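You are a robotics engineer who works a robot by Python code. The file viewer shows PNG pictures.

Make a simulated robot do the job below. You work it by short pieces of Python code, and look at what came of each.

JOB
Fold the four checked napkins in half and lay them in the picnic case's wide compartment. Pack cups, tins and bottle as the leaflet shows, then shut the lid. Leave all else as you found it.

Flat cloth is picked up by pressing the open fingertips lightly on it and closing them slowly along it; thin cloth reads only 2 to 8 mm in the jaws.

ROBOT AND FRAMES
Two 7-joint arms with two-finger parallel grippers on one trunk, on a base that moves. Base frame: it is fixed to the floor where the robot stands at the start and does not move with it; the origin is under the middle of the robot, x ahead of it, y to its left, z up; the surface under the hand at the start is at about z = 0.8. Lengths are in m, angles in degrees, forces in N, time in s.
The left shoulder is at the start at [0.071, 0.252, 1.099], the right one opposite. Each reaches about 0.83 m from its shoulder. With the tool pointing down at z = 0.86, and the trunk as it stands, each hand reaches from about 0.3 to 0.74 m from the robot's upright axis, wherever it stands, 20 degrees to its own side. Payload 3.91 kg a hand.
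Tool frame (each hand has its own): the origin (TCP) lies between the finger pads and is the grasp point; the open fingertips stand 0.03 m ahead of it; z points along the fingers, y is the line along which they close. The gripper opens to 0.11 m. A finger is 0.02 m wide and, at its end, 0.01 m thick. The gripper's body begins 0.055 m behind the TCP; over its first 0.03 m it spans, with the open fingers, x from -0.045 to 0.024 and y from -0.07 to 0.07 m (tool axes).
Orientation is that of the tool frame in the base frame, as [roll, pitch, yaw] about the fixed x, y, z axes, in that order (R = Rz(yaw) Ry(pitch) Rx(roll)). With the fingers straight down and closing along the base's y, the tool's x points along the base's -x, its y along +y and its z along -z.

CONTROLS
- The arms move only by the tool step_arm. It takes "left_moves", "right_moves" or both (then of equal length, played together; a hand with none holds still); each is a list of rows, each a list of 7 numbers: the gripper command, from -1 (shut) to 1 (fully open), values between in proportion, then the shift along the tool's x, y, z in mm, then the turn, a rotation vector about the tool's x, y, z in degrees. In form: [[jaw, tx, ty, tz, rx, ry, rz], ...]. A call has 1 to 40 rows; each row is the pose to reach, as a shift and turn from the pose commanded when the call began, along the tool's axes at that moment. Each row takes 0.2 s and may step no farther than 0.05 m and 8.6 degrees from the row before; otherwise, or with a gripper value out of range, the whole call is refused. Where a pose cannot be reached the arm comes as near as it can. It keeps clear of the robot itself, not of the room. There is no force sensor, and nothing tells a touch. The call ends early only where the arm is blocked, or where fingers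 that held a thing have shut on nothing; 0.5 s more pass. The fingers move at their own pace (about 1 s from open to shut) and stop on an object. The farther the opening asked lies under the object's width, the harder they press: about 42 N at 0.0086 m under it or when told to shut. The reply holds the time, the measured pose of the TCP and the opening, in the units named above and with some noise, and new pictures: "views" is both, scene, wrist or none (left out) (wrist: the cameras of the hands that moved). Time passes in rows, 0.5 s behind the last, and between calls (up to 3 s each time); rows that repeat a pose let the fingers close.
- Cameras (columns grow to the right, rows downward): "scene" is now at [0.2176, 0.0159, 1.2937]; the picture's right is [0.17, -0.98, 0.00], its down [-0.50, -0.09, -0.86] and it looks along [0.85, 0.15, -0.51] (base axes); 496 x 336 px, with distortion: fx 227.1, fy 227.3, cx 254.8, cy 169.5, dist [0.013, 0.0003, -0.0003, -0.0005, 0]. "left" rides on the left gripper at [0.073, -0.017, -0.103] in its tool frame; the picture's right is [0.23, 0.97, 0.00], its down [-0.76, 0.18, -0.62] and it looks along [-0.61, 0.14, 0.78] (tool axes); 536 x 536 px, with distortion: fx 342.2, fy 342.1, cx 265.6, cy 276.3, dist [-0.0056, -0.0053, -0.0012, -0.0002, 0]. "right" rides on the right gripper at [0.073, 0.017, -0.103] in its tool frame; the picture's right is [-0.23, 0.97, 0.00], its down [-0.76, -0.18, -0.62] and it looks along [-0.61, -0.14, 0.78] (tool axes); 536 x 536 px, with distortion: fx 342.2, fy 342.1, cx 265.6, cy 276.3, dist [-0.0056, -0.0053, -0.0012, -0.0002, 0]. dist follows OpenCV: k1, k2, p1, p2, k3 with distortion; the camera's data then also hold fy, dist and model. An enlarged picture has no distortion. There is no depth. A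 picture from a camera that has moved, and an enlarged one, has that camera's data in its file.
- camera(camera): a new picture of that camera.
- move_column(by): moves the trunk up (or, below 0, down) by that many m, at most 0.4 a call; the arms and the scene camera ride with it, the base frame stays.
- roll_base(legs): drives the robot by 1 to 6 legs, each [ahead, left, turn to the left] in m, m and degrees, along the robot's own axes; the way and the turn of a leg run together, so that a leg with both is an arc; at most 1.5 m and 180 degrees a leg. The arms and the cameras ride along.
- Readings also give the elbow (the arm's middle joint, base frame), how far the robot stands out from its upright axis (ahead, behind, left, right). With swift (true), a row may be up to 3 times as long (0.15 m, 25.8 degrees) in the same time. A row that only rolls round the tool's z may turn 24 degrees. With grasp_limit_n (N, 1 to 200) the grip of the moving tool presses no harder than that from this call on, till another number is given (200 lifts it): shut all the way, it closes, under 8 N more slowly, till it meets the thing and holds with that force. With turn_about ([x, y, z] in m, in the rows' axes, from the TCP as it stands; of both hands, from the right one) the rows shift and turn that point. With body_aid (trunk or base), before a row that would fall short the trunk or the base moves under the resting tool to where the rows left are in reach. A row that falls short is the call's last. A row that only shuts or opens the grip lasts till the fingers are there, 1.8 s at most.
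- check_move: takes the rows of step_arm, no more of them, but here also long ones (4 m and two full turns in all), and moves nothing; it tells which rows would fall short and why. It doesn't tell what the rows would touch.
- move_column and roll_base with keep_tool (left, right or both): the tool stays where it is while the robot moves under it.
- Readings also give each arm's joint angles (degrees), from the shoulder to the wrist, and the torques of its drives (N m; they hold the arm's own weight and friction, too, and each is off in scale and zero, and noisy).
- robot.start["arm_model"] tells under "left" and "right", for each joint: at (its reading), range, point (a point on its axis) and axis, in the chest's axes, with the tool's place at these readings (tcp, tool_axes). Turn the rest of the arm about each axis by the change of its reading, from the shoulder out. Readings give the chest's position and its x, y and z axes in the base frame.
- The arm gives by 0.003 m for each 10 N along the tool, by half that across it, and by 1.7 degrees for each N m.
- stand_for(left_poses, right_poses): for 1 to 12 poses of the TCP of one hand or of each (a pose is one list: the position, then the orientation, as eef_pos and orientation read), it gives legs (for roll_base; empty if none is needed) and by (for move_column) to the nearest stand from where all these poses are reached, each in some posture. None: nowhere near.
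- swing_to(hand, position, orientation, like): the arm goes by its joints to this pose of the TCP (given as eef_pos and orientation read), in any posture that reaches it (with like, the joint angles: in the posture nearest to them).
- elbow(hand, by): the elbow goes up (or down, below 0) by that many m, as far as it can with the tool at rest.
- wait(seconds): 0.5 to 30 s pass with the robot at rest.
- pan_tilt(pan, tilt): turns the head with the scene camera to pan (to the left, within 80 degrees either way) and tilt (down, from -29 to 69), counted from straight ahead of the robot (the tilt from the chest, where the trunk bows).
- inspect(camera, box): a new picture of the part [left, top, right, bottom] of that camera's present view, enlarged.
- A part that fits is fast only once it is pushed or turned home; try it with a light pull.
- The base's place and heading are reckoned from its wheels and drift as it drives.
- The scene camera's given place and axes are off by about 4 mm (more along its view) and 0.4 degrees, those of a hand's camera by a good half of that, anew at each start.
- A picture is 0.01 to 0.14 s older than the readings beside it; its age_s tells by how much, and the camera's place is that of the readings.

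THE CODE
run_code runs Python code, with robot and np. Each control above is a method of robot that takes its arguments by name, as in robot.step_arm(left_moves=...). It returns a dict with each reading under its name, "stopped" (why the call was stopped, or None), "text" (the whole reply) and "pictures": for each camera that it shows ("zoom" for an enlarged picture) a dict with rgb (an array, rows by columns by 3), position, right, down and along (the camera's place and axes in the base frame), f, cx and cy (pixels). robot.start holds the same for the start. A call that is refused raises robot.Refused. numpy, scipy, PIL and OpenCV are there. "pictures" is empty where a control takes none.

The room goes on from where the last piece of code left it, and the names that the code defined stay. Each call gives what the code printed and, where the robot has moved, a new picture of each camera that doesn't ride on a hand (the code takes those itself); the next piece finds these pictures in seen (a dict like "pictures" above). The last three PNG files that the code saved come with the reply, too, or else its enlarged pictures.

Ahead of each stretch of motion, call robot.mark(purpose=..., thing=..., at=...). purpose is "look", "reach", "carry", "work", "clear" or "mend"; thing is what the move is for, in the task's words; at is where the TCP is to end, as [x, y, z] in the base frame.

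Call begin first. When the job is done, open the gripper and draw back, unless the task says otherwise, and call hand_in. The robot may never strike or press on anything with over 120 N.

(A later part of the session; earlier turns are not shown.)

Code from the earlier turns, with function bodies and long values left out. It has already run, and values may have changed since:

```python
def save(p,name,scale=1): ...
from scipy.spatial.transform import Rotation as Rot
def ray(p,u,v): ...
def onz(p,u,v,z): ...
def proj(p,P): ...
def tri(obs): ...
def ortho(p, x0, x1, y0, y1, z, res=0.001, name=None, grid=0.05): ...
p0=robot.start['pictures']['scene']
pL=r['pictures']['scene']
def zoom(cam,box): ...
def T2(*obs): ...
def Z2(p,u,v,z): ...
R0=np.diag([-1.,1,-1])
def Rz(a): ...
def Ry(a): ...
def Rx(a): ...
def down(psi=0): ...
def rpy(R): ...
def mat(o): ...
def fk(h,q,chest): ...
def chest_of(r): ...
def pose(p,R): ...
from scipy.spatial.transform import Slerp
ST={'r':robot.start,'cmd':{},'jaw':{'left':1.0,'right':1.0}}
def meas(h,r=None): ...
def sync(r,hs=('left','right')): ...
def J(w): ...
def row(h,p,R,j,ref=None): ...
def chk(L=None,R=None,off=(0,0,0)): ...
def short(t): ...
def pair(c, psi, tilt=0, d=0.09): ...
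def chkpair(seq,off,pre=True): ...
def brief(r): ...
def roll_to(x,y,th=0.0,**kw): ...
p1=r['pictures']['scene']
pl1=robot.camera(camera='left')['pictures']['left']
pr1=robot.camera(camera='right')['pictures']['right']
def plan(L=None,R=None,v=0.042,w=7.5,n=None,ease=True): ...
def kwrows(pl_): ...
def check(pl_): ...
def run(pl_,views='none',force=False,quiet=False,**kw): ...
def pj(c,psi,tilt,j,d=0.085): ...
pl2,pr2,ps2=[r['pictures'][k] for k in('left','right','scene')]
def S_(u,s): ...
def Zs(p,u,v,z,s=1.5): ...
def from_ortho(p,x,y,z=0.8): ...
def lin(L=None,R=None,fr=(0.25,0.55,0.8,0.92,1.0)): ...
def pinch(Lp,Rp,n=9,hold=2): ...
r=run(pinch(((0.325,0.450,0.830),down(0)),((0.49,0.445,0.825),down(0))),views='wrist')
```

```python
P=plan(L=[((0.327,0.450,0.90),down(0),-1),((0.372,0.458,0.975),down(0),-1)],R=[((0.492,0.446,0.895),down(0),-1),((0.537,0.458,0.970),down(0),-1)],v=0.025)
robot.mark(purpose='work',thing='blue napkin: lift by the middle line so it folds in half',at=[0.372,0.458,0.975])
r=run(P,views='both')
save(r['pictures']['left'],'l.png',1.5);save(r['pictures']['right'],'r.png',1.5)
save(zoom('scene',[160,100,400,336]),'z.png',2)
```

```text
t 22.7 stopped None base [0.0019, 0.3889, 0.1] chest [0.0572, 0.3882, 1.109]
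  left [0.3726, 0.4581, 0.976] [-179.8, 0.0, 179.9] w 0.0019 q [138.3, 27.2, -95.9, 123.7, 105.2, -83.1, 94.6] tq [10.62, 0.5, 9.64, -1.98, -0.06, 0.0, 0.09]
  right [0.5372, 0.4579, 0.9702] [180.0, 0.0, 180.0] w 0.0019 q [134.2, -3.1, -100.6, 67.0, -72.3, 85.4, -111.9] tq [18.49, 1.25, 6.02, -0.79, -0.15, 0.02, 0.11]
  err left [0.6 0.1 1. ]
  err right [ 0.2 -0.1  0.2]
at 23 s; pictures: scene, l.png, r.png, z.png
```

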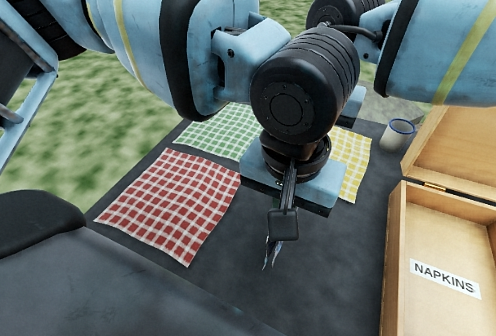

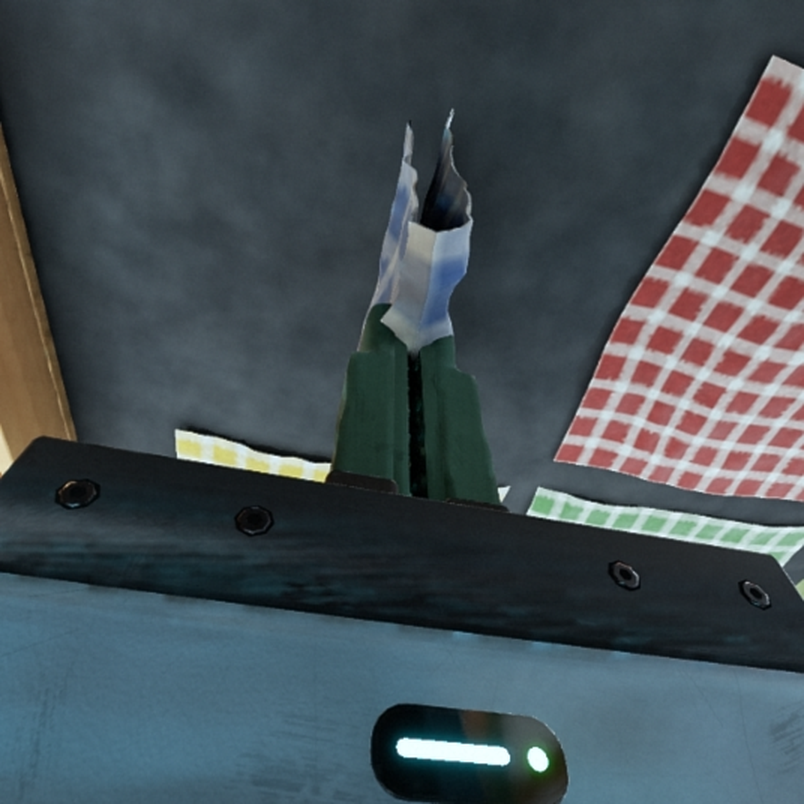

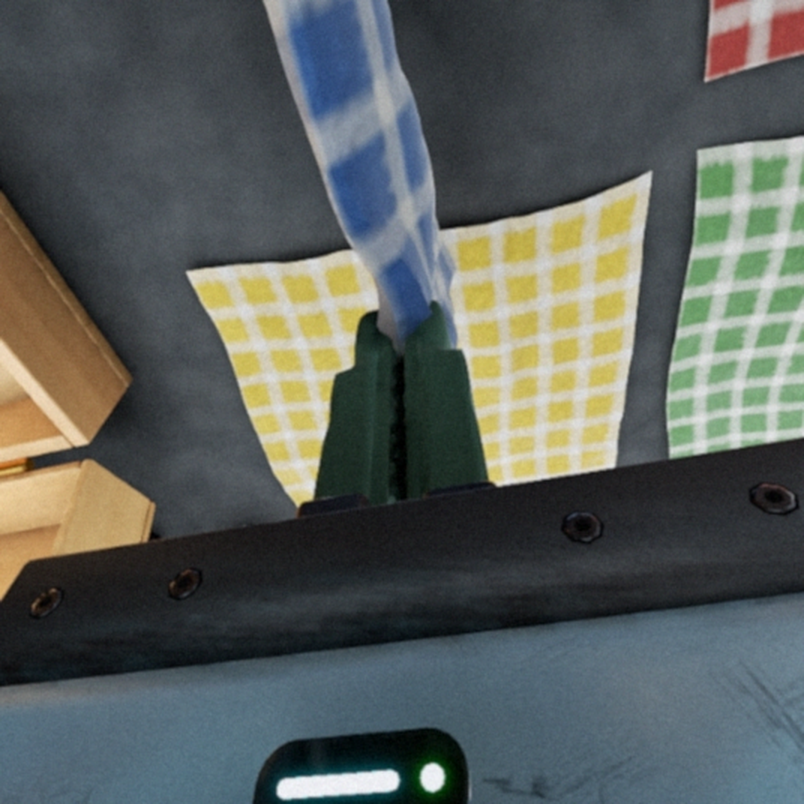

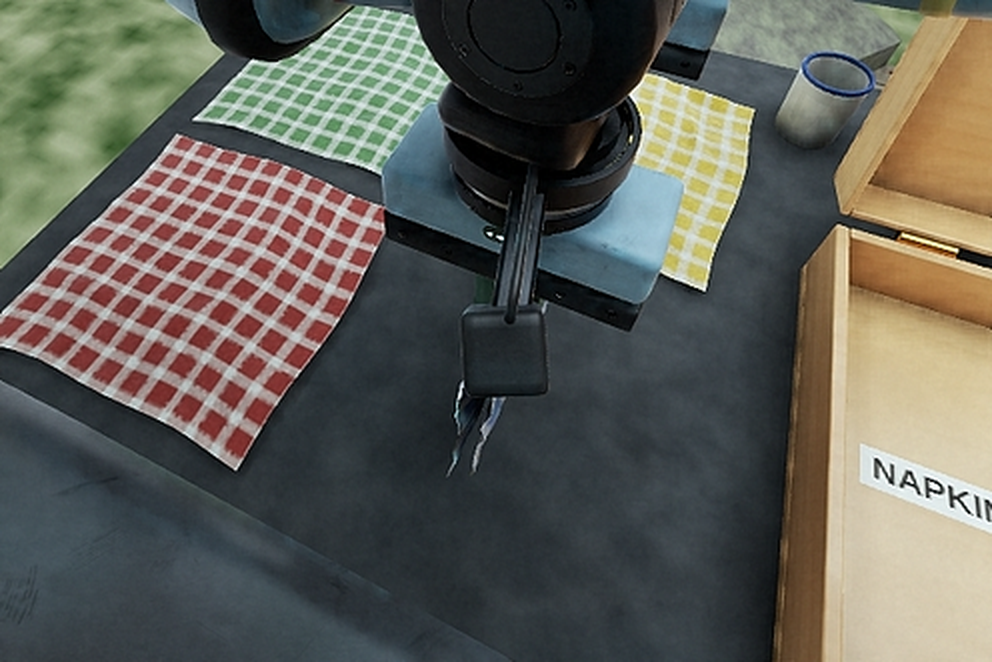

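```python
DZ={'left':0.002,'right':-0.003}   # told z minus true z (table at 0.80)
def pj(c,psi,tilt,j,d=0.0825,skew=1.3):
    R=Rz(psi+skew)@Rx(tilt)@R0; ax=Rz(psi+skew)@np.array([1,0,0.]); c=np.array(c,float)-0.03*R[:,2]
    return (c-d*ax+[0,0,DZ['left']],R,j),(c+d*ax+[0,0,DZ['right']],R,j)
def pplan(seq,**kw):
    W=[pj(*s) for s in seq]; return plan(L=[w[0] for w in W],R=[w[1] for w in W],**kw)
def shifted(seq,off): return [(np.array(s[0])-off,)+tuple(s[1:]) for s in seq]
lay=[((0.456,0.243,0.93),0,0,-1),((0.456,0.232,0.910),0,3,-1),((0.456,0.205,0.89),0,8,-1),((0.456,0.16,0.852),0,17,-1),((0.456,0.113,0.82),0,25,-1)]
up=[((0.456,0.44,0.985),0,0,-1)]
for by in(0.18,0.19,0.2):
    print(by,check(pplan(up+shifted(lay,np.array([0,by-0.389,0])))))
```

```text
0.18 every row is in reach
0.19 every row is in reach
0.2 left hand would fall short: row 9 (row 9: the arm would meet the robot's body; short by 0.008 m and 1.0 degrees; the last pose is in reach with the trunk moved by 0.05 m)
at 24 s; pictures: scene
```

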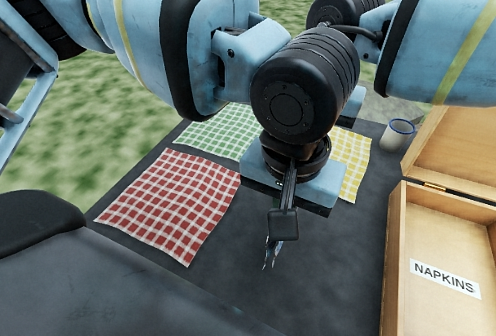

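```python
robot.mark(purpose='carry',thing='blue napkin',at=[0.374,0.10,0.846])
r=run(pplan([((0.456,0.453,0.985),0,0,-1)],ease=False,n=2),quiet=True)
r=roll_to(0.0,0.18)
pl3=robot.camera(camera='left')['pictures']['left']; pr3=robot.camera(camera='right')['pictures']['right']
ortho(pl3,0.24,0.66,0.0,0.36,0.86,name='o1.png',res=0.0006,grid=0.02)
ortho(pr3,0.40,0.70,0.0,0.36,0.86,name='o2.png',res=0.0006,grid=0.02)
save(pl3,'l.png',1.5)
```

```text
t 27.6 stopped None base [-0.0002, 0.1811, 0.0] chest [0.0537, 0.179, 1.11]
  left [0.3704, 0.2424, 1.0173] [-180.0, 0.0, -178.7] w 0.0019 q [141.5, 26.1, -92.2, 120.6, 110.7, -86.5, 94.7] tq [10.1, 0.53, 9.6, -2.65, 0.08, -0.02, 0.13]
  right [0.5354, 0.2461, 1.0122] [-180.0, 0.1, -178.5] w 0.0019 q [137.9, -3.1, -99.2, 65.1, -69.4, 88.7, -114.9] tq [17.56, 1.91, 5.52, -1.36, -0.05, 0.01, 0.11]
at 28 s; pictures: scene, o1.png, o2.png, l.png
```

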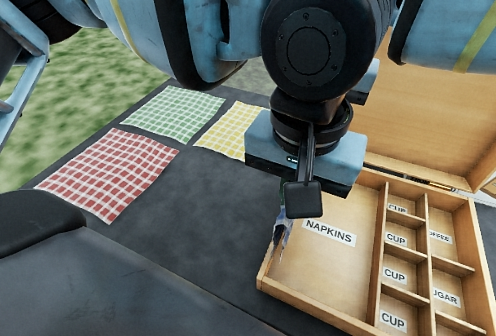

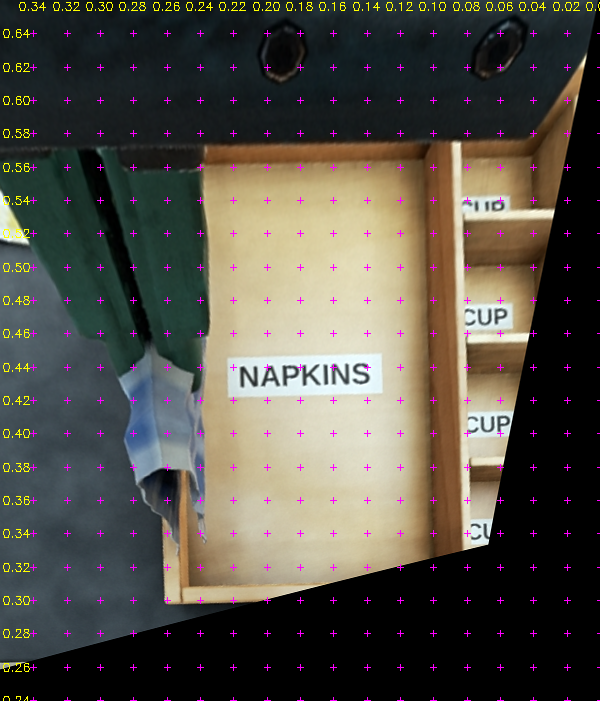

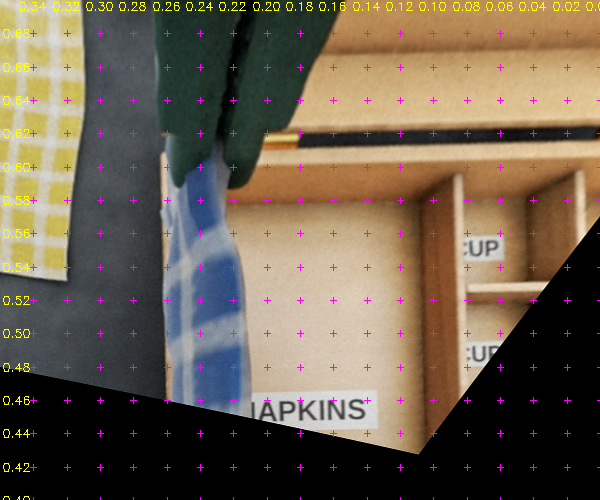

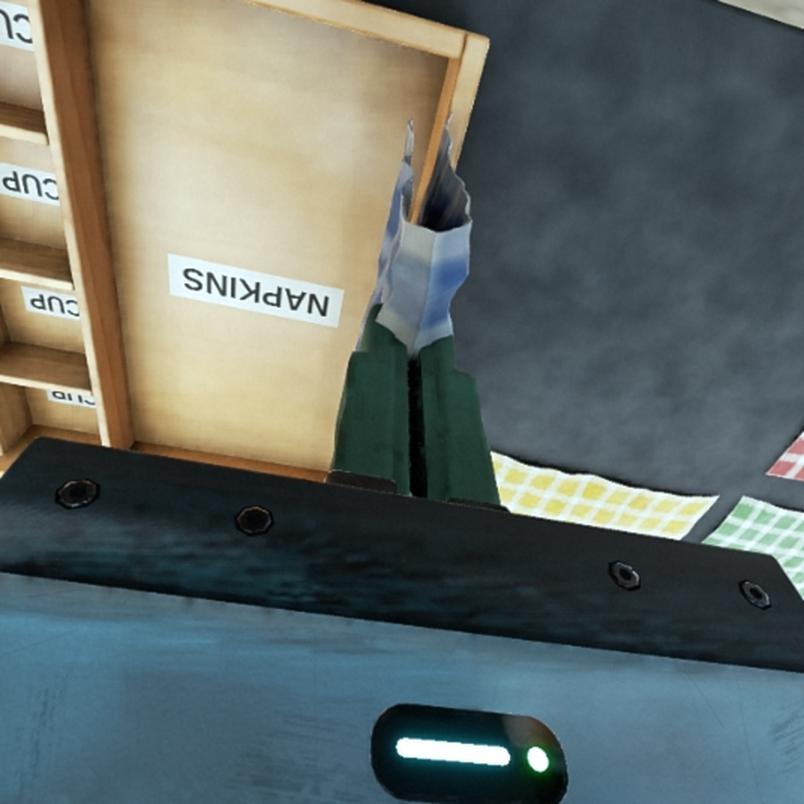

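```python
lay=[((0.455,0.235,0.96),0,0,-1),((0.455,0.233,0.925),0,0,-1),((0.455,0.220,0.908),0,3,-1),((0.455,0.195,0.888),0,8,-1),((0.455,0.152,0.85),0,17,-1),((0.455,0.110,0.822),0,25,-1)]
P=pplan(lay,v=0.018); print(len(P['left']))
r=run(P,views='wrist')
save(r['pictures']['left'],'l.png',1.5);save(r['pictures']['right'],'r.png',1.5)
```

```text
16
t 32.7 stopped None base [-0.0002, 0.1809, 0.0] chest [0.0537, 0.1792, 1.1095]
  left [0.373, 0.0952, 0.8518] [154.9, 0.3, -178.9] w 0.0019 q [117.0, -14.8, -100.6, 82.7, 92.1, -104.7, 99.1] tq [9.62, -1.16, 10.03, 0.29, 0.5, 0.04, 0.12]
  right [0.5372, 0.0995, 0.8462] [154.8, -0.1, -178.5] w 0.0019 q [117.4, 33.0, -100.6, 93.2, -77.5, 57.2, -126.7] tq [17.47, -0.93, 7.98, -0.01, -0.03, -0.52, 0.01]
  err left [ 0.1911 -0.253   0.6108]
  err right [-0.5664  0.3036  0.0108]
at 33 s; pictures: scene, l.png, r.png
```

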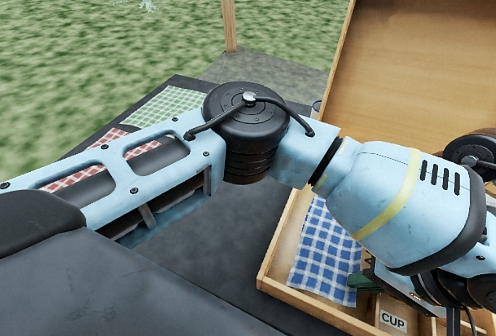

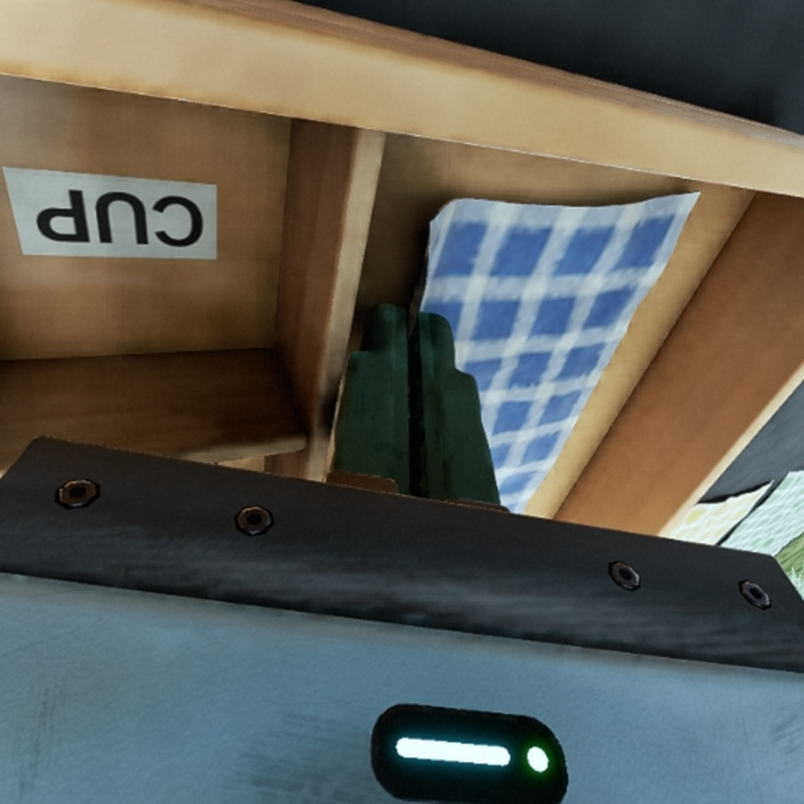

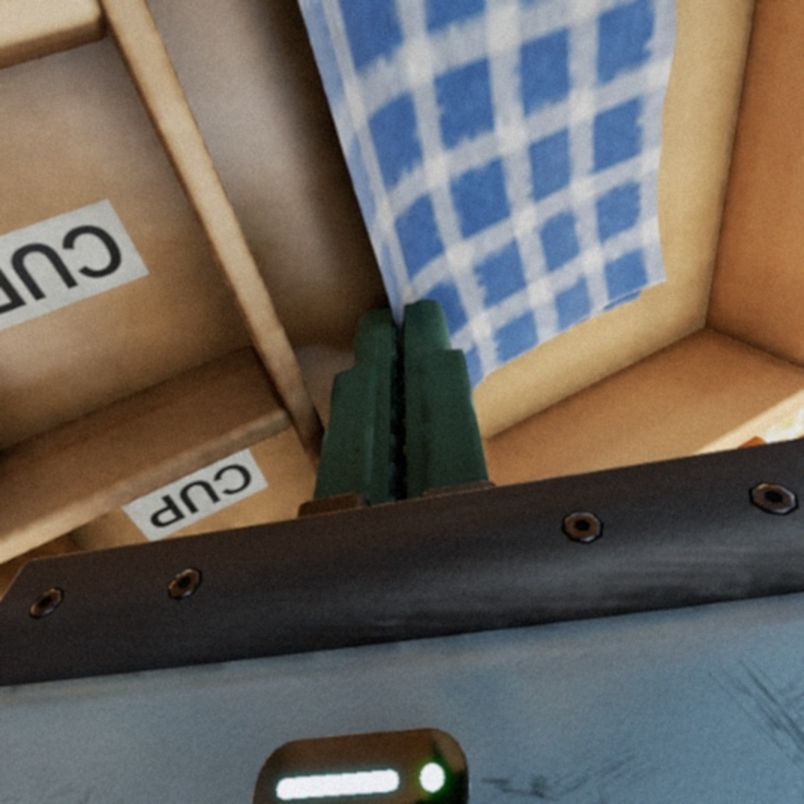

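```python
def release_plan(c,tilt,then,v=0.03):
    c=np.array(c,float); zt=(Rz(1.3)@Rx(tilt)@R0)[:,2]
    a=pj(c,0,tilt,J(0.016)); 
    first={'left':[a[0]]*3,'right':[a[1]]*3}
    keep=dict(ST['jaw']); ST['jaw']={'left':J(0.016),'right':J(0.016)}
    P=pplan([(c-0.035*zt,0,tilt,J(0.016))]+then,v=v); ST['jaw']=keep
    return {h:first[h]+P[h] for h in P}
robot.mark(purpose='clear',thing='blue napkin',at=[0.325,0.24,0.93])
P=release_plan((0.455,0.110,0.822),25,[((0.445,0.125,0.90),0,14,J(0.03)),((0.407,0.24,0.905),-1.3,0,J(0.05))],v=0.036)
r=run(P,views='both')
pl4,pr4=r['pictures']['left'],r['pictures']['right']
save(pl4,'l.png',1.5);save(pr4,'r.png',1.5)
save(zoom('scene',[240,150,440,330]),'z.png',2)
```

```text
Traceback (most recent call last):
  File "code22", line 11, in <module>
    r=run(P,views='both')
  File "code14", line 41, in run
    raise RuntimeError('NOT MOVED: '+c)
RuntimeError: NOT MOVED: left hand would fall short: row 5 (row 5: the arm would meet the robot's body; short by 0.01 m and 0.0 degrees; another posture of the arm reaches the last pose)
at 33 s; pictures: scene
```

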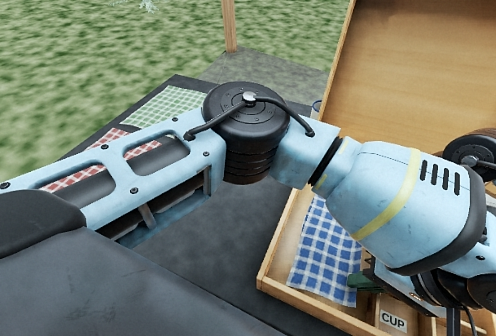

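```python
def release_plan(c,tilt,then,v=0.03):
    c=np.array(c,float)
    a=pj(c,0,tilt,J(0.016)); 
    first={'left':[a[0]]*3,'right':[a[1]]*3}
    keep=dict(ST['jaw']); ST['jaw']={'left':J(0.016),'right':J(0.016)}
    P=pplan([(c+[0,-0.004,0.03],0,tilt-5,J(0.016))]+then,v=v); ST['jaw']=keep
    return {h:first[h]+P[h] for h in P}
P=release_plan((0.455,0.110,0.822),25,[((0.445,0.135,0.895),0,10,J(0.03)),((0.407,0.24,0.905),-1.3,0,J(0.05))],v=0.036)
r=run(P,views='both')
pl4,pr4=r['pictures']['left'],r['pictures']['right']
save(pl4,'l.png',1.5);save(pr4,'r.png',1.5)
save(zoom('scene',[240,150,440,330]),'z.png',2)
```

```text
t 35.9 stopped None base [-0.0002, 0.1809, 0.0] chest [0.0541, 0.1792, 1.1087]
  left [0.3247, 0.2399, 0.9371] [-179.7, 0.1, -179.9] w 0.0505 q [123.2, 24.6, -87.3, 131.6, 94.8, -90.8, 107.1] tq [10.03, -0.02, 9.07, -0.95, 0.11, -0.05, 0.12]
  right [0.489, 0.2404, 0.9321] [-179.9, -0.2, -180.0] w 0.0505 q [133.3, 1.2, -103.1, 82.0, -74.5, 79.7, -102.2] tq [16.91, 1.57, 6.71, -0.66, -0.02, 0.05, 0.0]
  err left [ 0.2 -0.1  0.1]
  err right [-0.5  0.4  0.1]
at 36 s; pictures: scene, l.png, r.png, z.png
```

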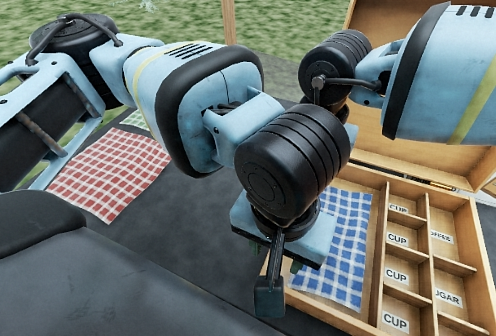

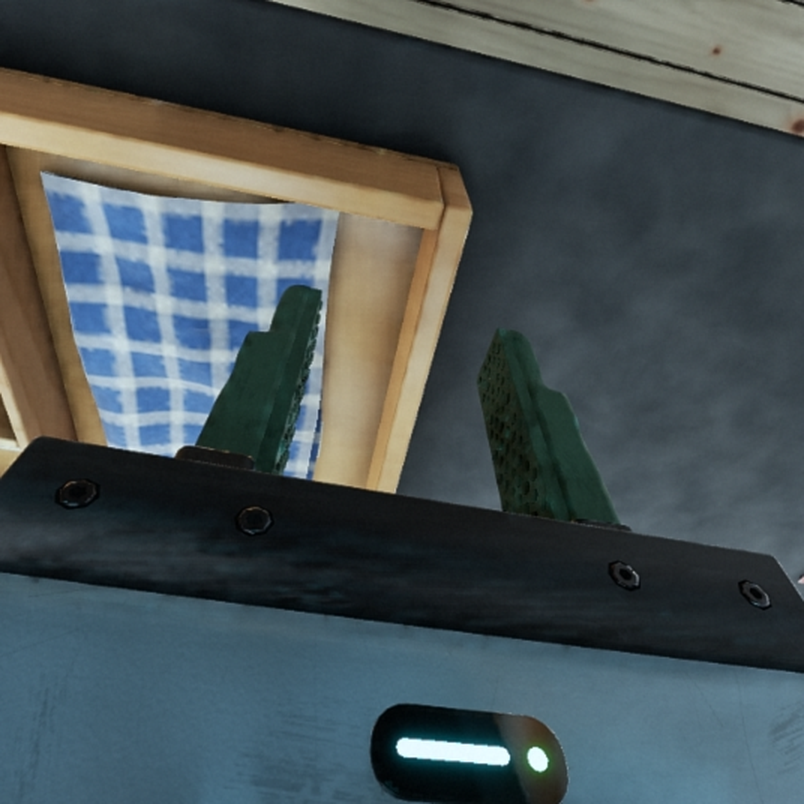

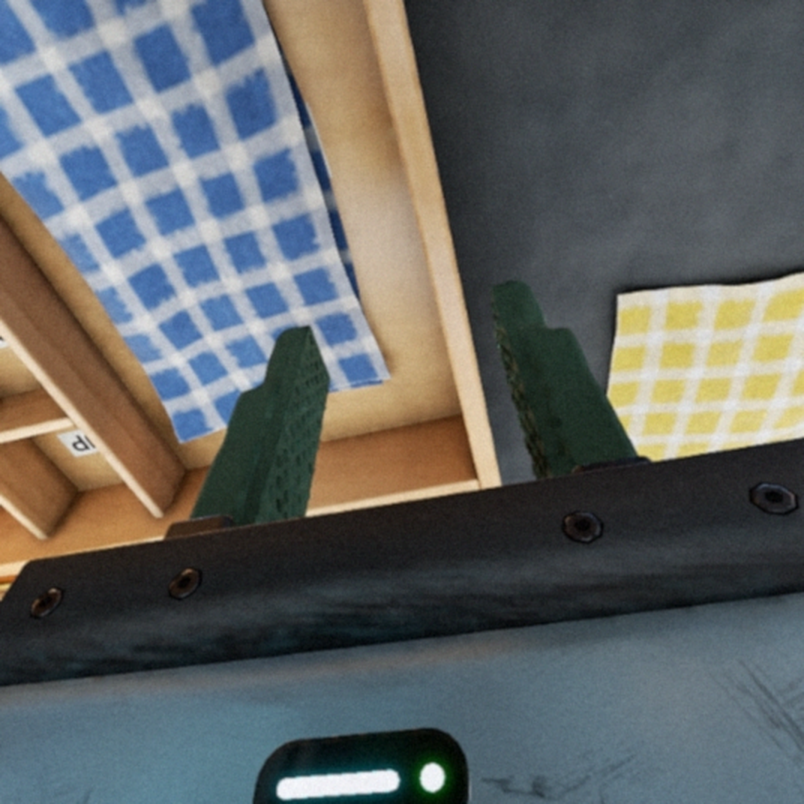

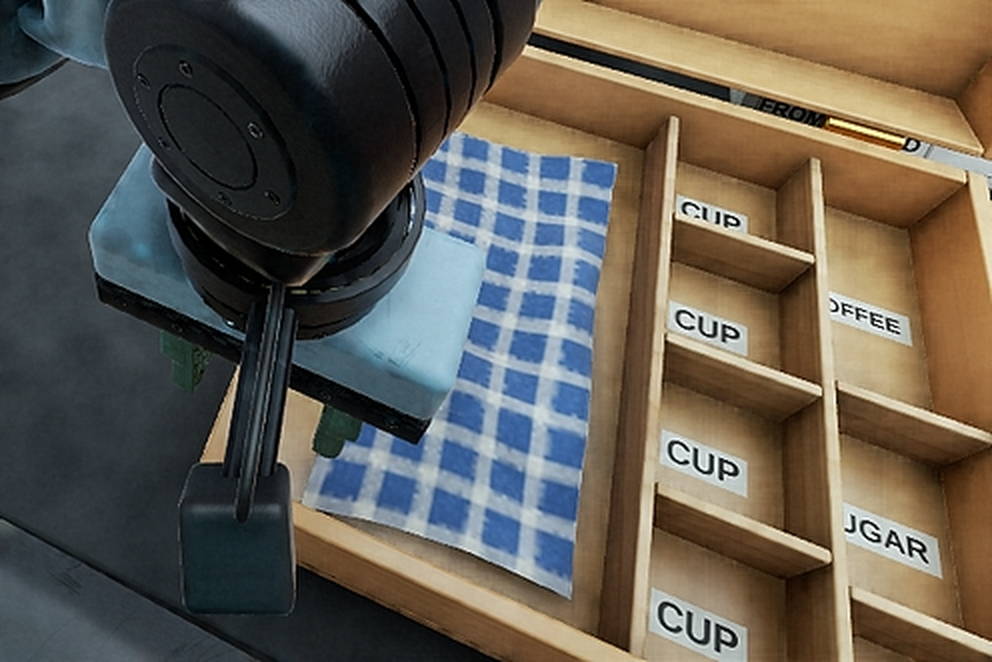

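```python
print([Zs(pl4,*uv,0.812) for uv in((41,171),(340,210))],[Zs(pr4,*uv,0.812) for uv in((181,442),(389,379))])
robot.mark(purpose='reach',thing='red napkin',at=[0.32,0.729,0.83])
r=roll_to(0.0,0.667)
pl5=robot.camera(camera='left')['pictures']['left']; pr5=robot.camera(camera='right')['pictures']['right']
ortho(pl5,0.22,0.47,0.56,0.90,0.803,name='o1.png',res=0.0004,grid=0.02)
ortho(pr5,0.40,0.65,0.56,0.90,0.798,name='o2.png',res=0.0004,grid=0.02)
```

```text
[array([0.3374, 0.0885, 0.812 ]), array([0.3247, 0.2123, 0.812 ])] [array([0.5795, 0.088 , 0.812 ]), array([0.5637, 0.216 , 0.812 ])]
t 40.5 stopped None base [-0.0006, 0.6605, 0.4] chest [0.0522, 0.6625, 1.1088]
  left [0.3224, 0.7244, 0.9368] [-179.7, 0.1, -179.6] w 0.0505 q [123.2, 24.6, -87.3, 131.6, 94.8, -90.9, 107.1] tq [9.85, 0.25, 9.26, -0.9, 0.02, -0.01, 0.1]
  right [0.4869, 0.7251, 0.9319] [-179.9, -0.2, -179.7] w 0.0505 q [133.3, 1.2, -103.1, 82.0, -74.5, 79.7, -102.2] tq [16.95, 1.14, 6.85, -0.86, -0.05, 0.07, -0.01]
at 41 s; pictures: scene, o1.png, o2.png
```

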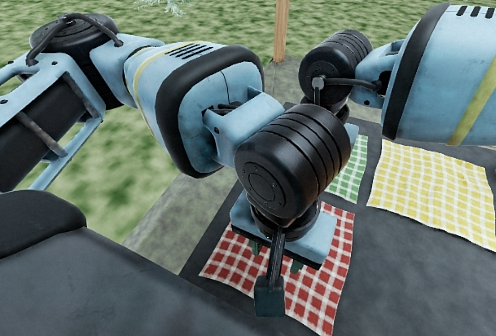

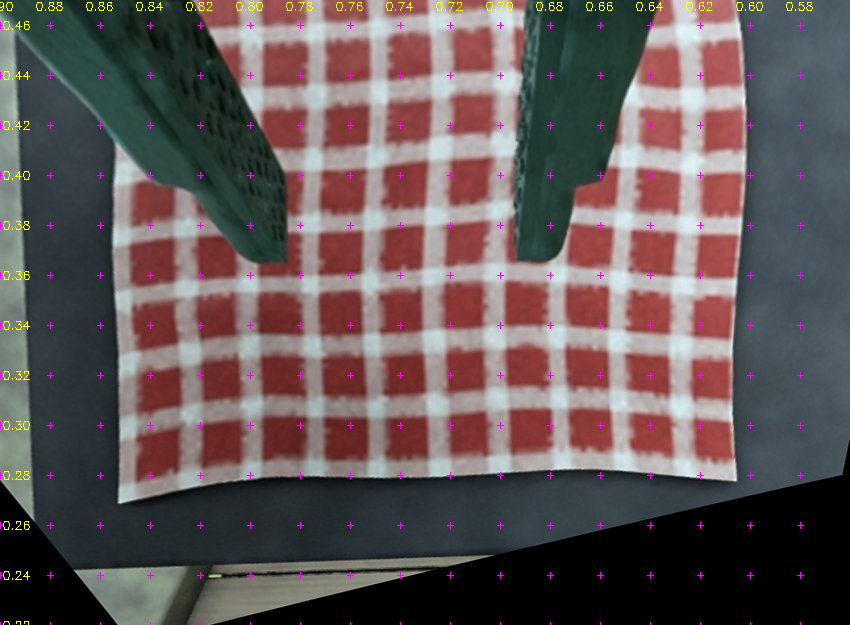

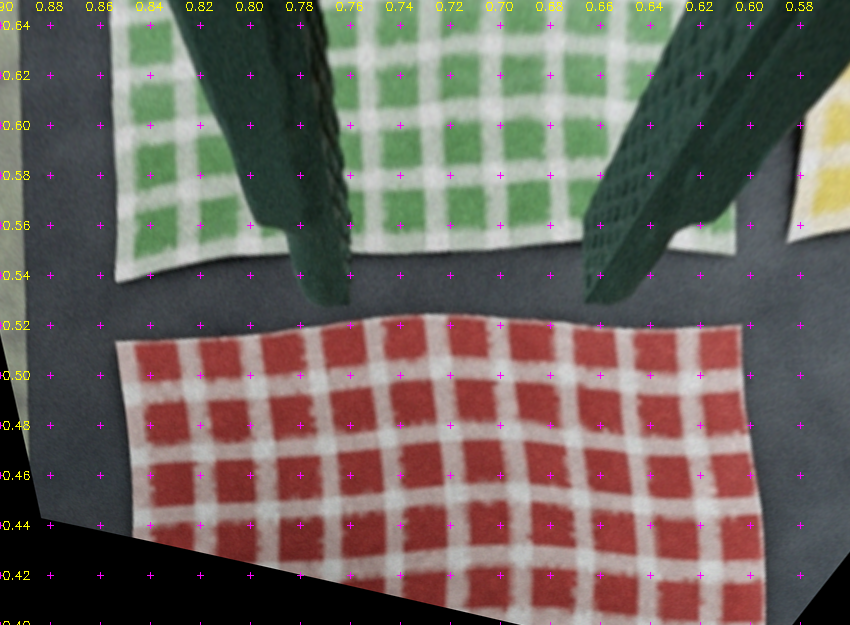

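```python
def cat(*Ps): return {h:sum([P[h] for P in Ps],[]) for h in Ps[0]}
Lp=((0.318,0.730,0.830),down(0)); Rp=((0.483,0.725,0.825),down(0))
P1=lin(L=Lp+(J(0.05),),R=Rp+(J(0.05),),fr=(0.15,0.45,0.72,0.88,0.96,1.0,1.0))
r=run(P1)
robot.mark(purpose='work',thing='red napkin: pinch on its middle line to fold it',at=list(Lp[0]))
e=[(meas(h)[0]-ST['cmd'][h][0])[2] for h in('left','right')]
if min(e)>0.0008:
    r=run(pinch(Lp,Rp),views='wrist')
    save(r['pictures']['left'],'l.png',1.2);save(r['pictures']['right'],'r.png',1.2)
```

```text
t 42.9 stopped None base [-0.0006, 0.6603, 0.4] chest [0.0519, 0.6618, 1.1082]
  left [0.3179, 0.7289, 0.8315] [179.7, -0.1, 179.9] w 0.0502 q [113.0, 24.9, -99.4, 130.9, 77.3, -85.2, 106.7] tq [9.13, -0.03, 7.09, 0.42, -0.17, 0.06, 0.11]
  right [0.483, 0.7248, 0.8269] [180.0, 0.0, -180.0] w 0.0509 q [123.7, -0.2, -109.3, 81.3, -83.0, 71.5, -99.9] tq [15.94, -0.19, 4.87, 0.27, -0.05, 0.18, 0.08]
  err left [-0.1 -1.1  1.5]
  err right [ 0.  -0.2  1.9]
t 46.0 stopped None base [-0.0005, 0.6603, 0.4] chest [0.0521, 0.6618, 1.1082]
  left [0.3179, 0.7294, 0.8315] [179.8, 0.2, 180.0] w 0.0019 q [112.9, 25.0, -99.4, 131.2, 76.9, -85.2, 107.0] tq [8.82, 0.44, 7.09, 0.79, 0.02, 0.05, 0.09]
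  right [0.4829, 0.7255, 0.8272] [179.7, 0.4, -179.9] w 0.0019 q [123.8, -0.2, -109.3, 81.7, -83.4, 71.2, -99.6] tq [15.85, 0.08, 5.32, 1.06, 0.24, 0.49, 0.05]
  err left [-0.1 -0.6  1.5]
  err right [-0.1  0.5  2.2]
at 46 s; pictures: scene, l.png, r.png
```

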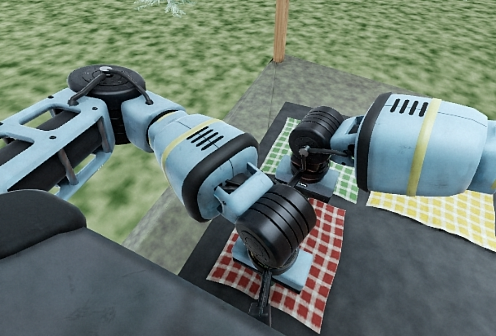

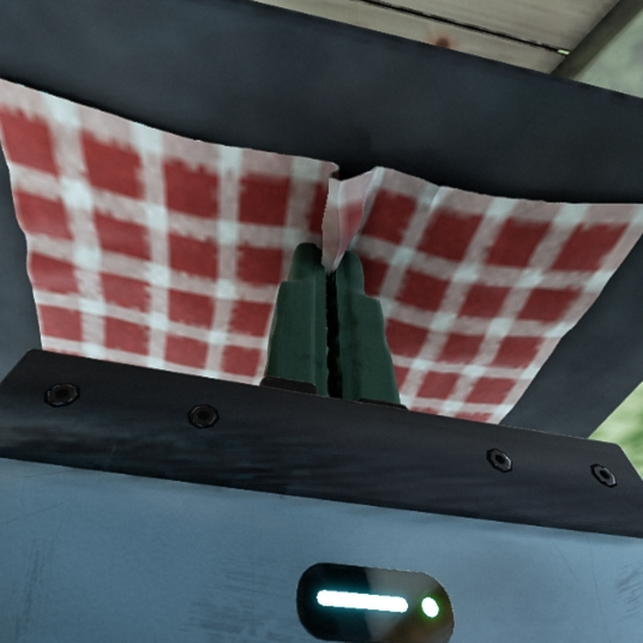

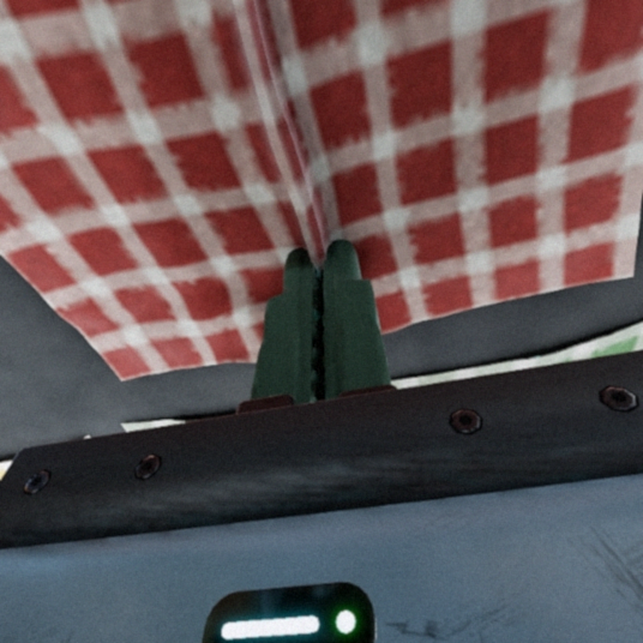

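```python
robot.mark(purpose='work',thing='red napkin: lift by the middle line so it folds in half',at=[0.372,0.72,1.017])
a,b=pj((0.456,0.722,0.985),0,0,-1)
P=plan(L=[((0.320,0.730,0.90),down(0),-1),a],R=[((0.485,0.726,0.895),down(0),-1),b],v=0.028)
r=run(P,views='wrist')
save(r['pictures']['left'],'l.png',1.2)
assert r['left_width']>0.001 and r['right_width']>0.001
robot.mark(purpose='carry',thing='red napkin',at=[0.374,0.105,0.855])
r=roll_to(0.0,0.18)
pl3=robot.camera(camera='left')['pictures']['left']; pr3=robot.camera(camera='right')['pictures']['right']
ortho(pl3,0.24,0.66,0.0,0.36,0.86,name='o1.png',res=0.0006,grid=0.02)
ortho(pr3,0.40,0.70,0.0,0.36,0.86,name='o2.png',res=0.0006,grid=0.02)
```

```text
t 48.5 stopped None base [-0.0006, 0.6602, 0.4] chest [0.0524, 0.6618, 1.1086]
  left [0.3737, 0.7197, 1.0177] [-179.9, 0.2, -178.9] w 0.0019 q [130.1, 24.1, -80.2, 118.9, 104.8, -97.4, 97.3] tq [10.67, 0.39, 10.1, -1.63, -0.08, 0.07, 0.16]
  right [0.5379, 0.7238, 1.0118] [179.9, 0.2, -178.9] w 0.0019 q [137.1, -1.9, -97.8, 65.4, -71.0, 89.7, -114.6] tq [18.65, 1.57, 6.01, -1.62, -0.13, 0.14, 0.1]
  err left [ 0.1788 -0.4283  0.7   ]
  err right [-0.5788 -0.0717 -0.2   ]
t 53.1 stopped None base [-0.0033, 0.1804, 0.1] chest [0.0501, 0.1791, 1.1087]
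  left [0.3715, 0.2359, 1.0173] [-179.9, 0.2, -179.1] w 0.0019 q [130.1, 24.1, -80.3, 119.0, 104.8, -97.4, 97.3] tq [10.51, 0.85, 9.97, -1.76, 0.05, -0.04, 0.11]
  right [0.5362, 0.2392, 1.012] [179.9, 0.2, -179.1] w 0.0019 q [137.1, -2.0, -97.8, 65.3, -71.0, 89.7, -114.7] tq [17.98, 1.31, 5.91, -1.22, -0.08, -0.01, 0.09]
at 53 s; pictures: scene, l.png, o1.png, o2.png
```

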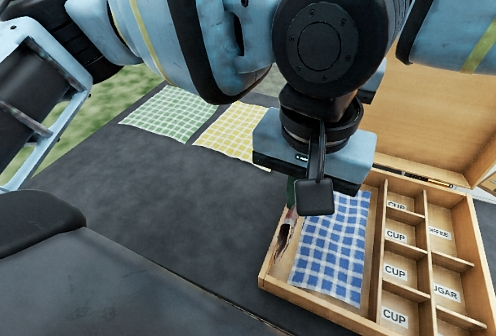

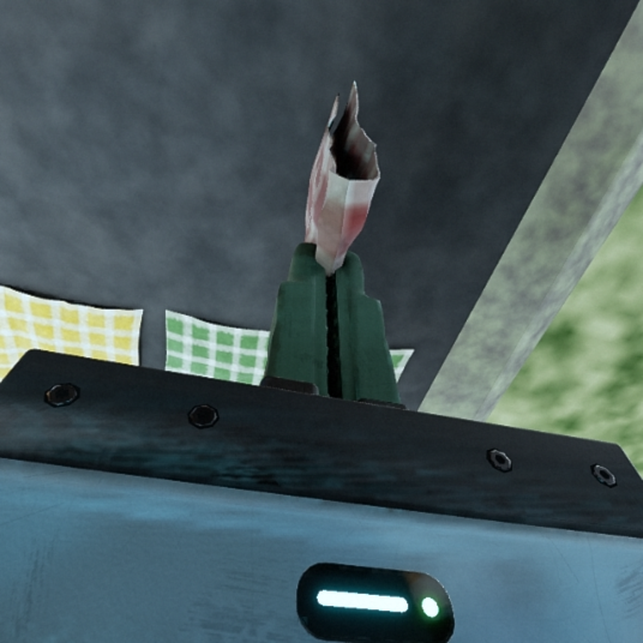

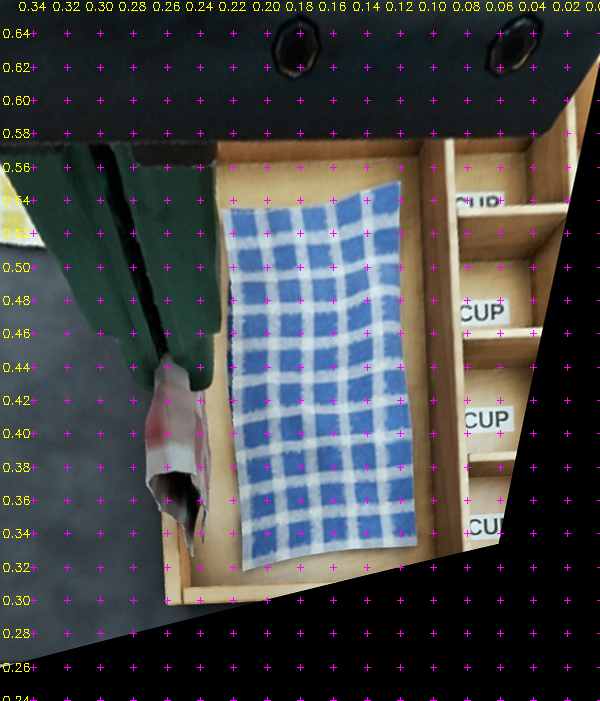

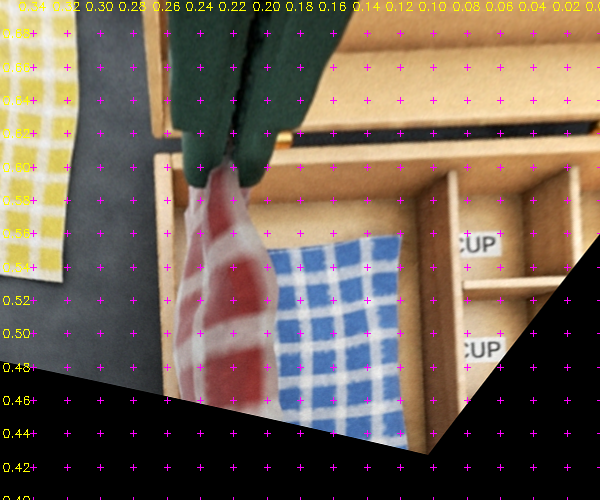

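```python
def laypath(dz,yend=0.116,x=0.456):
    return [((x,0.235,0.96),0,0,-1),((x,0.234,0.925+dz*.5),0,0,-1),((x,0.222,0.908+dz*.7),0,3,-1),((x,0.198,0.888+dz),0,8,-1),((x,0.157,0.85+dz),0,17,-1),((x,yend,0.822+dz),0,25,-1)]
r=run(pplan(laypath(0.006),v=0.018),views='wrist')
save(r['pictures']['left'],'l.png',1.3);save(r['pictures']['right'],'r.png',1.3)
```

```text
t 57.3 stopped None base [-0.0033, 0.1806, 0.1] chest [0.05, 0.1801, 1.1085]
  left [0.3736, 0.1027, 0.8569] [155.2, 0.2, -178.8] w 0.0019 q [119.0, -13.7, -101.2, 83.7, 93.8, -103.6, 98.6] tq [10.65, 0.42, 10.55, -0.13, 0.21, -0.33, 0.08]
  right [0.5388, 0.1057, 0.8524] [155.0, -0.1, -178.6] w 0.0019 q [116.7, 32.1, -98.2, 91.9, -78.2, 59.3, -126.2] tq [18.08, -0.33, 8.17, 0.77, 0.15, -0.56, 0.06]
  err left [-0.2089  1.247  -0.2892]
  err right [0.0336 0.5036 0.2108]
at 57 s; pictures: scene, l.png, r.png
```

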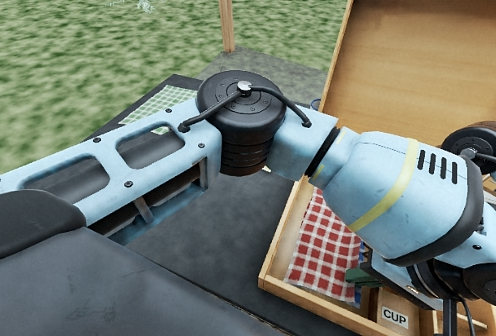

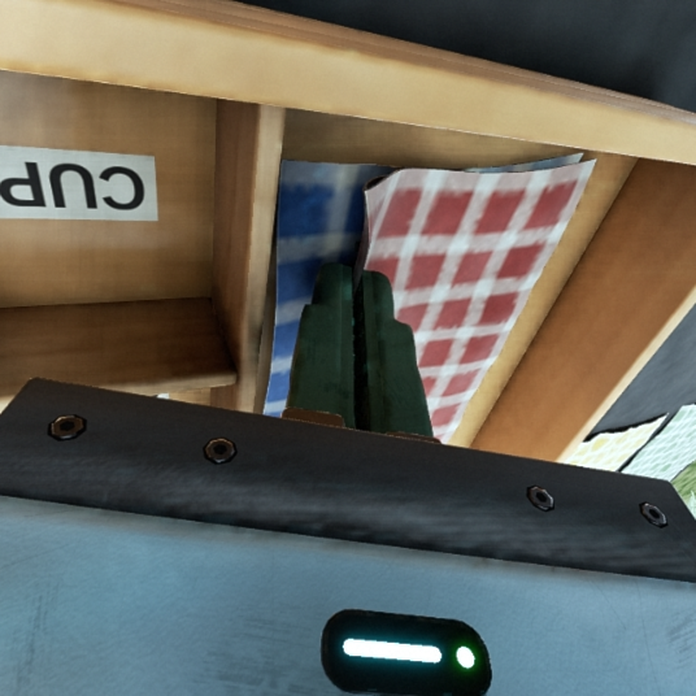

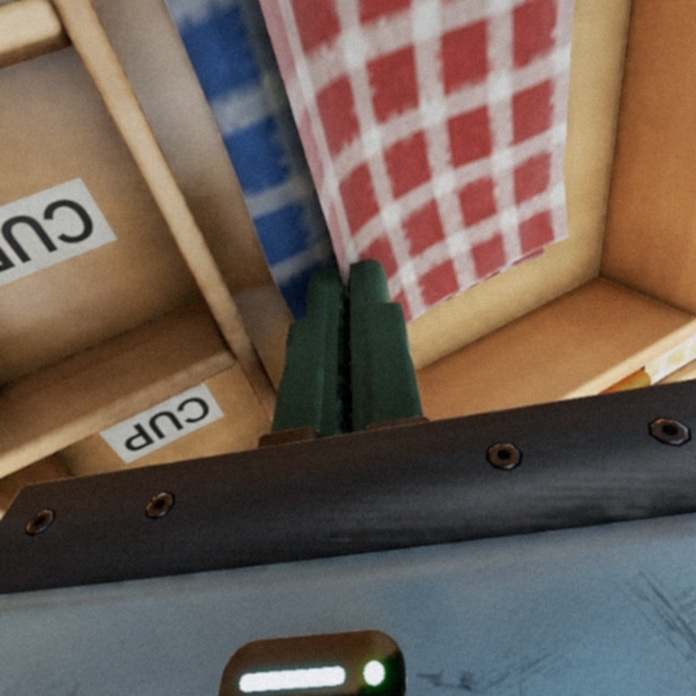

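```python
robot.mark(purpose='clear',thing='red napkin',at=[0.45,0.262,0.96])
P=release_plan((0.456,0.116,0.828),25,[((0.452,0.14,0.90),-3,10,J(0.03)),((0.445,0.17,0.935),-35,0,J(0.04)),((0.46,0.18,0.94),-91.3,0,J(0.05))],v=0.036)
r=run(P,views='both')
save(r['pictures']['left'],'l.png',1.3);save(r['pictures']['right'],'r.png',1.3)
def ony(p,u,v,y):
    o,w=ray(p,u,v); return o+w*(y-o[1])/w[1]
print(ony(p0,185,96,0.271),ony(p0,190,224,0.269),ony(p0,347,99,-0.083),ony(p0,325,241,-0.085))
print(tri([(p0,185,96),(p0,185,96)][:1]+[(pL,316,0)])) 
print([ony(p1,*uv,0.268) for uv in((402,178),(400,166),(496,25),(450,72))])
```

```text
t 62.1 stopped None base [-0.0033, 0.1806, 0.1] chest [0.05, 0.1799, 1.1087]
  left [0.4596, 0.2635, 0.9718] [179.8, -0.1, 90.0] w 0.0486 q [120.9, 26.7, -80.4, 106.4, 93.6, -99.5, -10.1] tq [12.02, 0.59, 10.64, -0.22, 0.0, 0.02, 0.13]
  right [0.4601, 0.0978, 0.967] [179.8, 0.0, 89.9] w 0.0502 q [144.7, 25.0, -109.6, 106.7, -70.6, 76.0, -14.3] tq [16.2, -0.21, 7.01, -1.14, -0.05, 0.21, 0.12]
  err left [-0.4  1.  -0.2]
  err right [ 0.1  0.3 -0. ]
[0.7248 0.271  1.1709] [0.6367 0.269  0.8518] [ 0.6985 -0.083   1.1849] [ 0.6317 -0.085   0.8602]
(array([0.6027, 0.2273, 1.179 ]), [0.0249, 0.0249])
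[array([0.5881, 0.268 , 0.8965]), array([0.6362, 0.268 , 0.8835]), array([0.6688, 0.268 , 1.1477]), array([0.7181, 0.268 , 1.0586])]
at 62 s; pictures: scene, l.png, r.png
```

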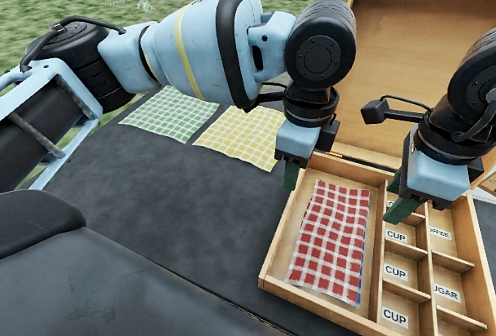

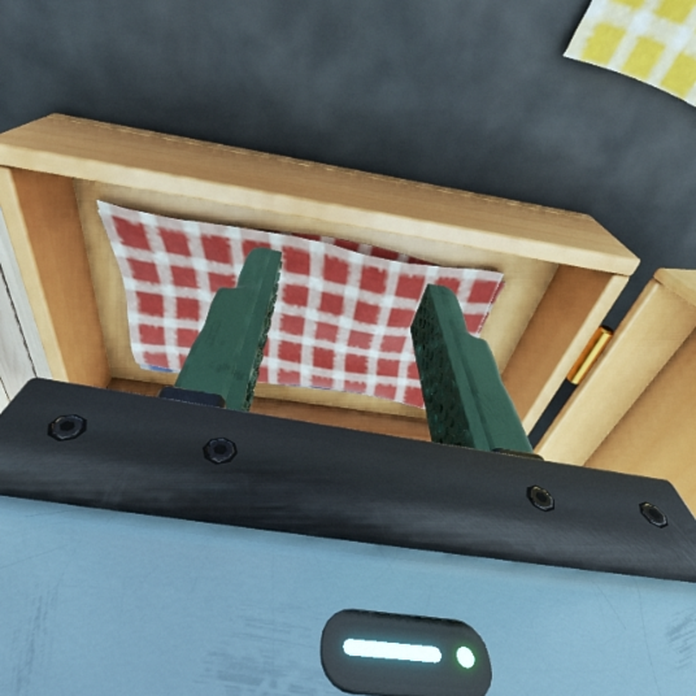

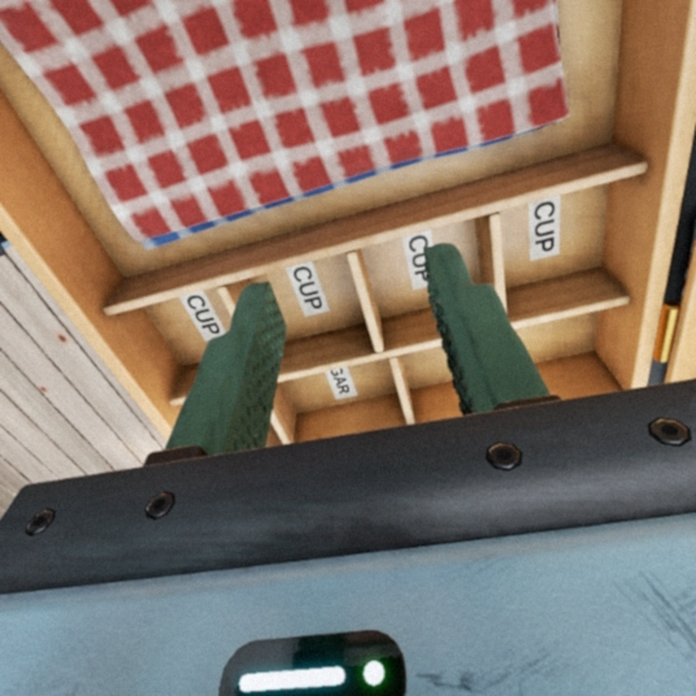

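```python
robot.mark(purpose='reach',thing='yellow napkin',at=[0.685,0.525,0.83])
r=robot.roll_base(legs=[[0.048,0.315,-0.1]]); sync(r); brief(r); print(r['stands out'])
def arm_pts(h,r=None):
    r=r or ST['r']; return fk(h,r[h+'_joint angles'],chest_of(r))[2]
seq=[((0.58,0.46,0.925),-91.3,0,J(0.05),0.077),((0.675,0.448,0.875),-91.3,0,J(0.05),0.075)]
print(check(pplan(seq+[((0.69,0.448,0.80),-91.3,0,J(0.05),0.075),((0.68,0.448,0.9),-91.3,0,J(0.05),0.075),((0.6,0.47,0.985),-91.3,0,J(0.05),0.075),((0.50,0.55,0.985),0,0,J(0.05),0.075)])))
```

```text
t 65.3 stopped None base [0.0455, 0.4911, 0.4] chest [0.0979, 0.4904, 1.1084]
  left [0.5073, 0.5748, 0.9714] [179.9, 0.0, 90.2] w 0.0486 q [120.9, 26.7, -80.4, 106.4, 93.6, -99.5, -10.1] tq [12.01, 0.08, 10.85, -0.64, 0.08, 0.01, 0.09]
  right [0.5079, 0.4093, 0.967] [179.9, 0.1, 90.1] w 0.0502 q [144.7, 24.9, -109.6, 106.7, -70.6, 76.1, -14.4] tq [15.28, -0.74, 6.67, -2.21, -0.06, 0.18, 0.04]
[0.52, 0.3, 0.44, 0.43]
every row is in reach
at 65 s; pictures: scene
```

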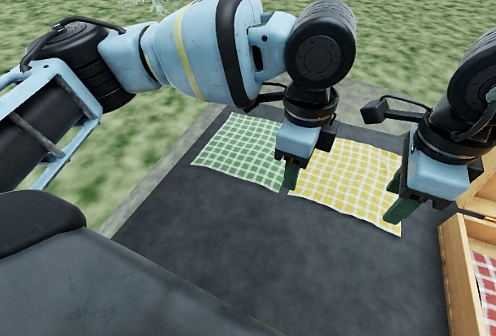

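```python
seq=[((0.59,0.462,0.925),-91.3,0,J(0.05),0.08),((0.68,0.452,0.875),-91.3,0,J(0.05),0.078)]
r=run(pplan(seq,v=0.035),views='both')
pl6,pr6=r['pictures']['left'],r['pictures']['right']
print(arm_pts('right'))
ortho(pl6,0.52,0.86,0.40,0.64,0.803,name='o1.png',res=0.0004,grid=0.02)
ortho(pr6,0.52,0.86,0.24,0.48,0.798,name='o2.png',res=0.0004,grid=0.02)
save(pr6,'r.png',1.5)
```

```text
t 67.3 stopped None base [0.0454, 0.4907, 0.4] chest [0.097, 0.4886, 1.1087]
  left [0.6791, 0.5284, 0.9073] [-179.9, -0.1, 90.1] w 0.0486 q [117.0, 3.2, -83.9, 50.4, 84.1, -92.9, -43.2] tq [15.14, 0.51, 7.94, 0.38, -0.09, 0.06, 0.13]
  right [0.6798, 0.372, 0.9024] [179.9, 0.0, 90.1] w 0.0502 q [129.9, 14.5, -111.4, 61.9, -72.3, 78.4, -46.0] tq [19.93, -1.02, 6.12, -1.16, -0.17, -0.06, 0.08]
  err left [-0.9 -1.6  0.3]
  err right [-0.2 -2.   0.4]
[[0.1153 0.3067 1.0987]
 [0.1157 0.2367 1.0987]
 [0.211  0.2122 1.1156]
 [0.4421 0.1822 1.1455]
 [0.5324 0.2299 1.1347]
 [0.6795 0.3722 1.0925]
 [0.6796 0.3721 1.0375]]
at 67 s; pictures: scene, o1.png, o2.png, r.png
```

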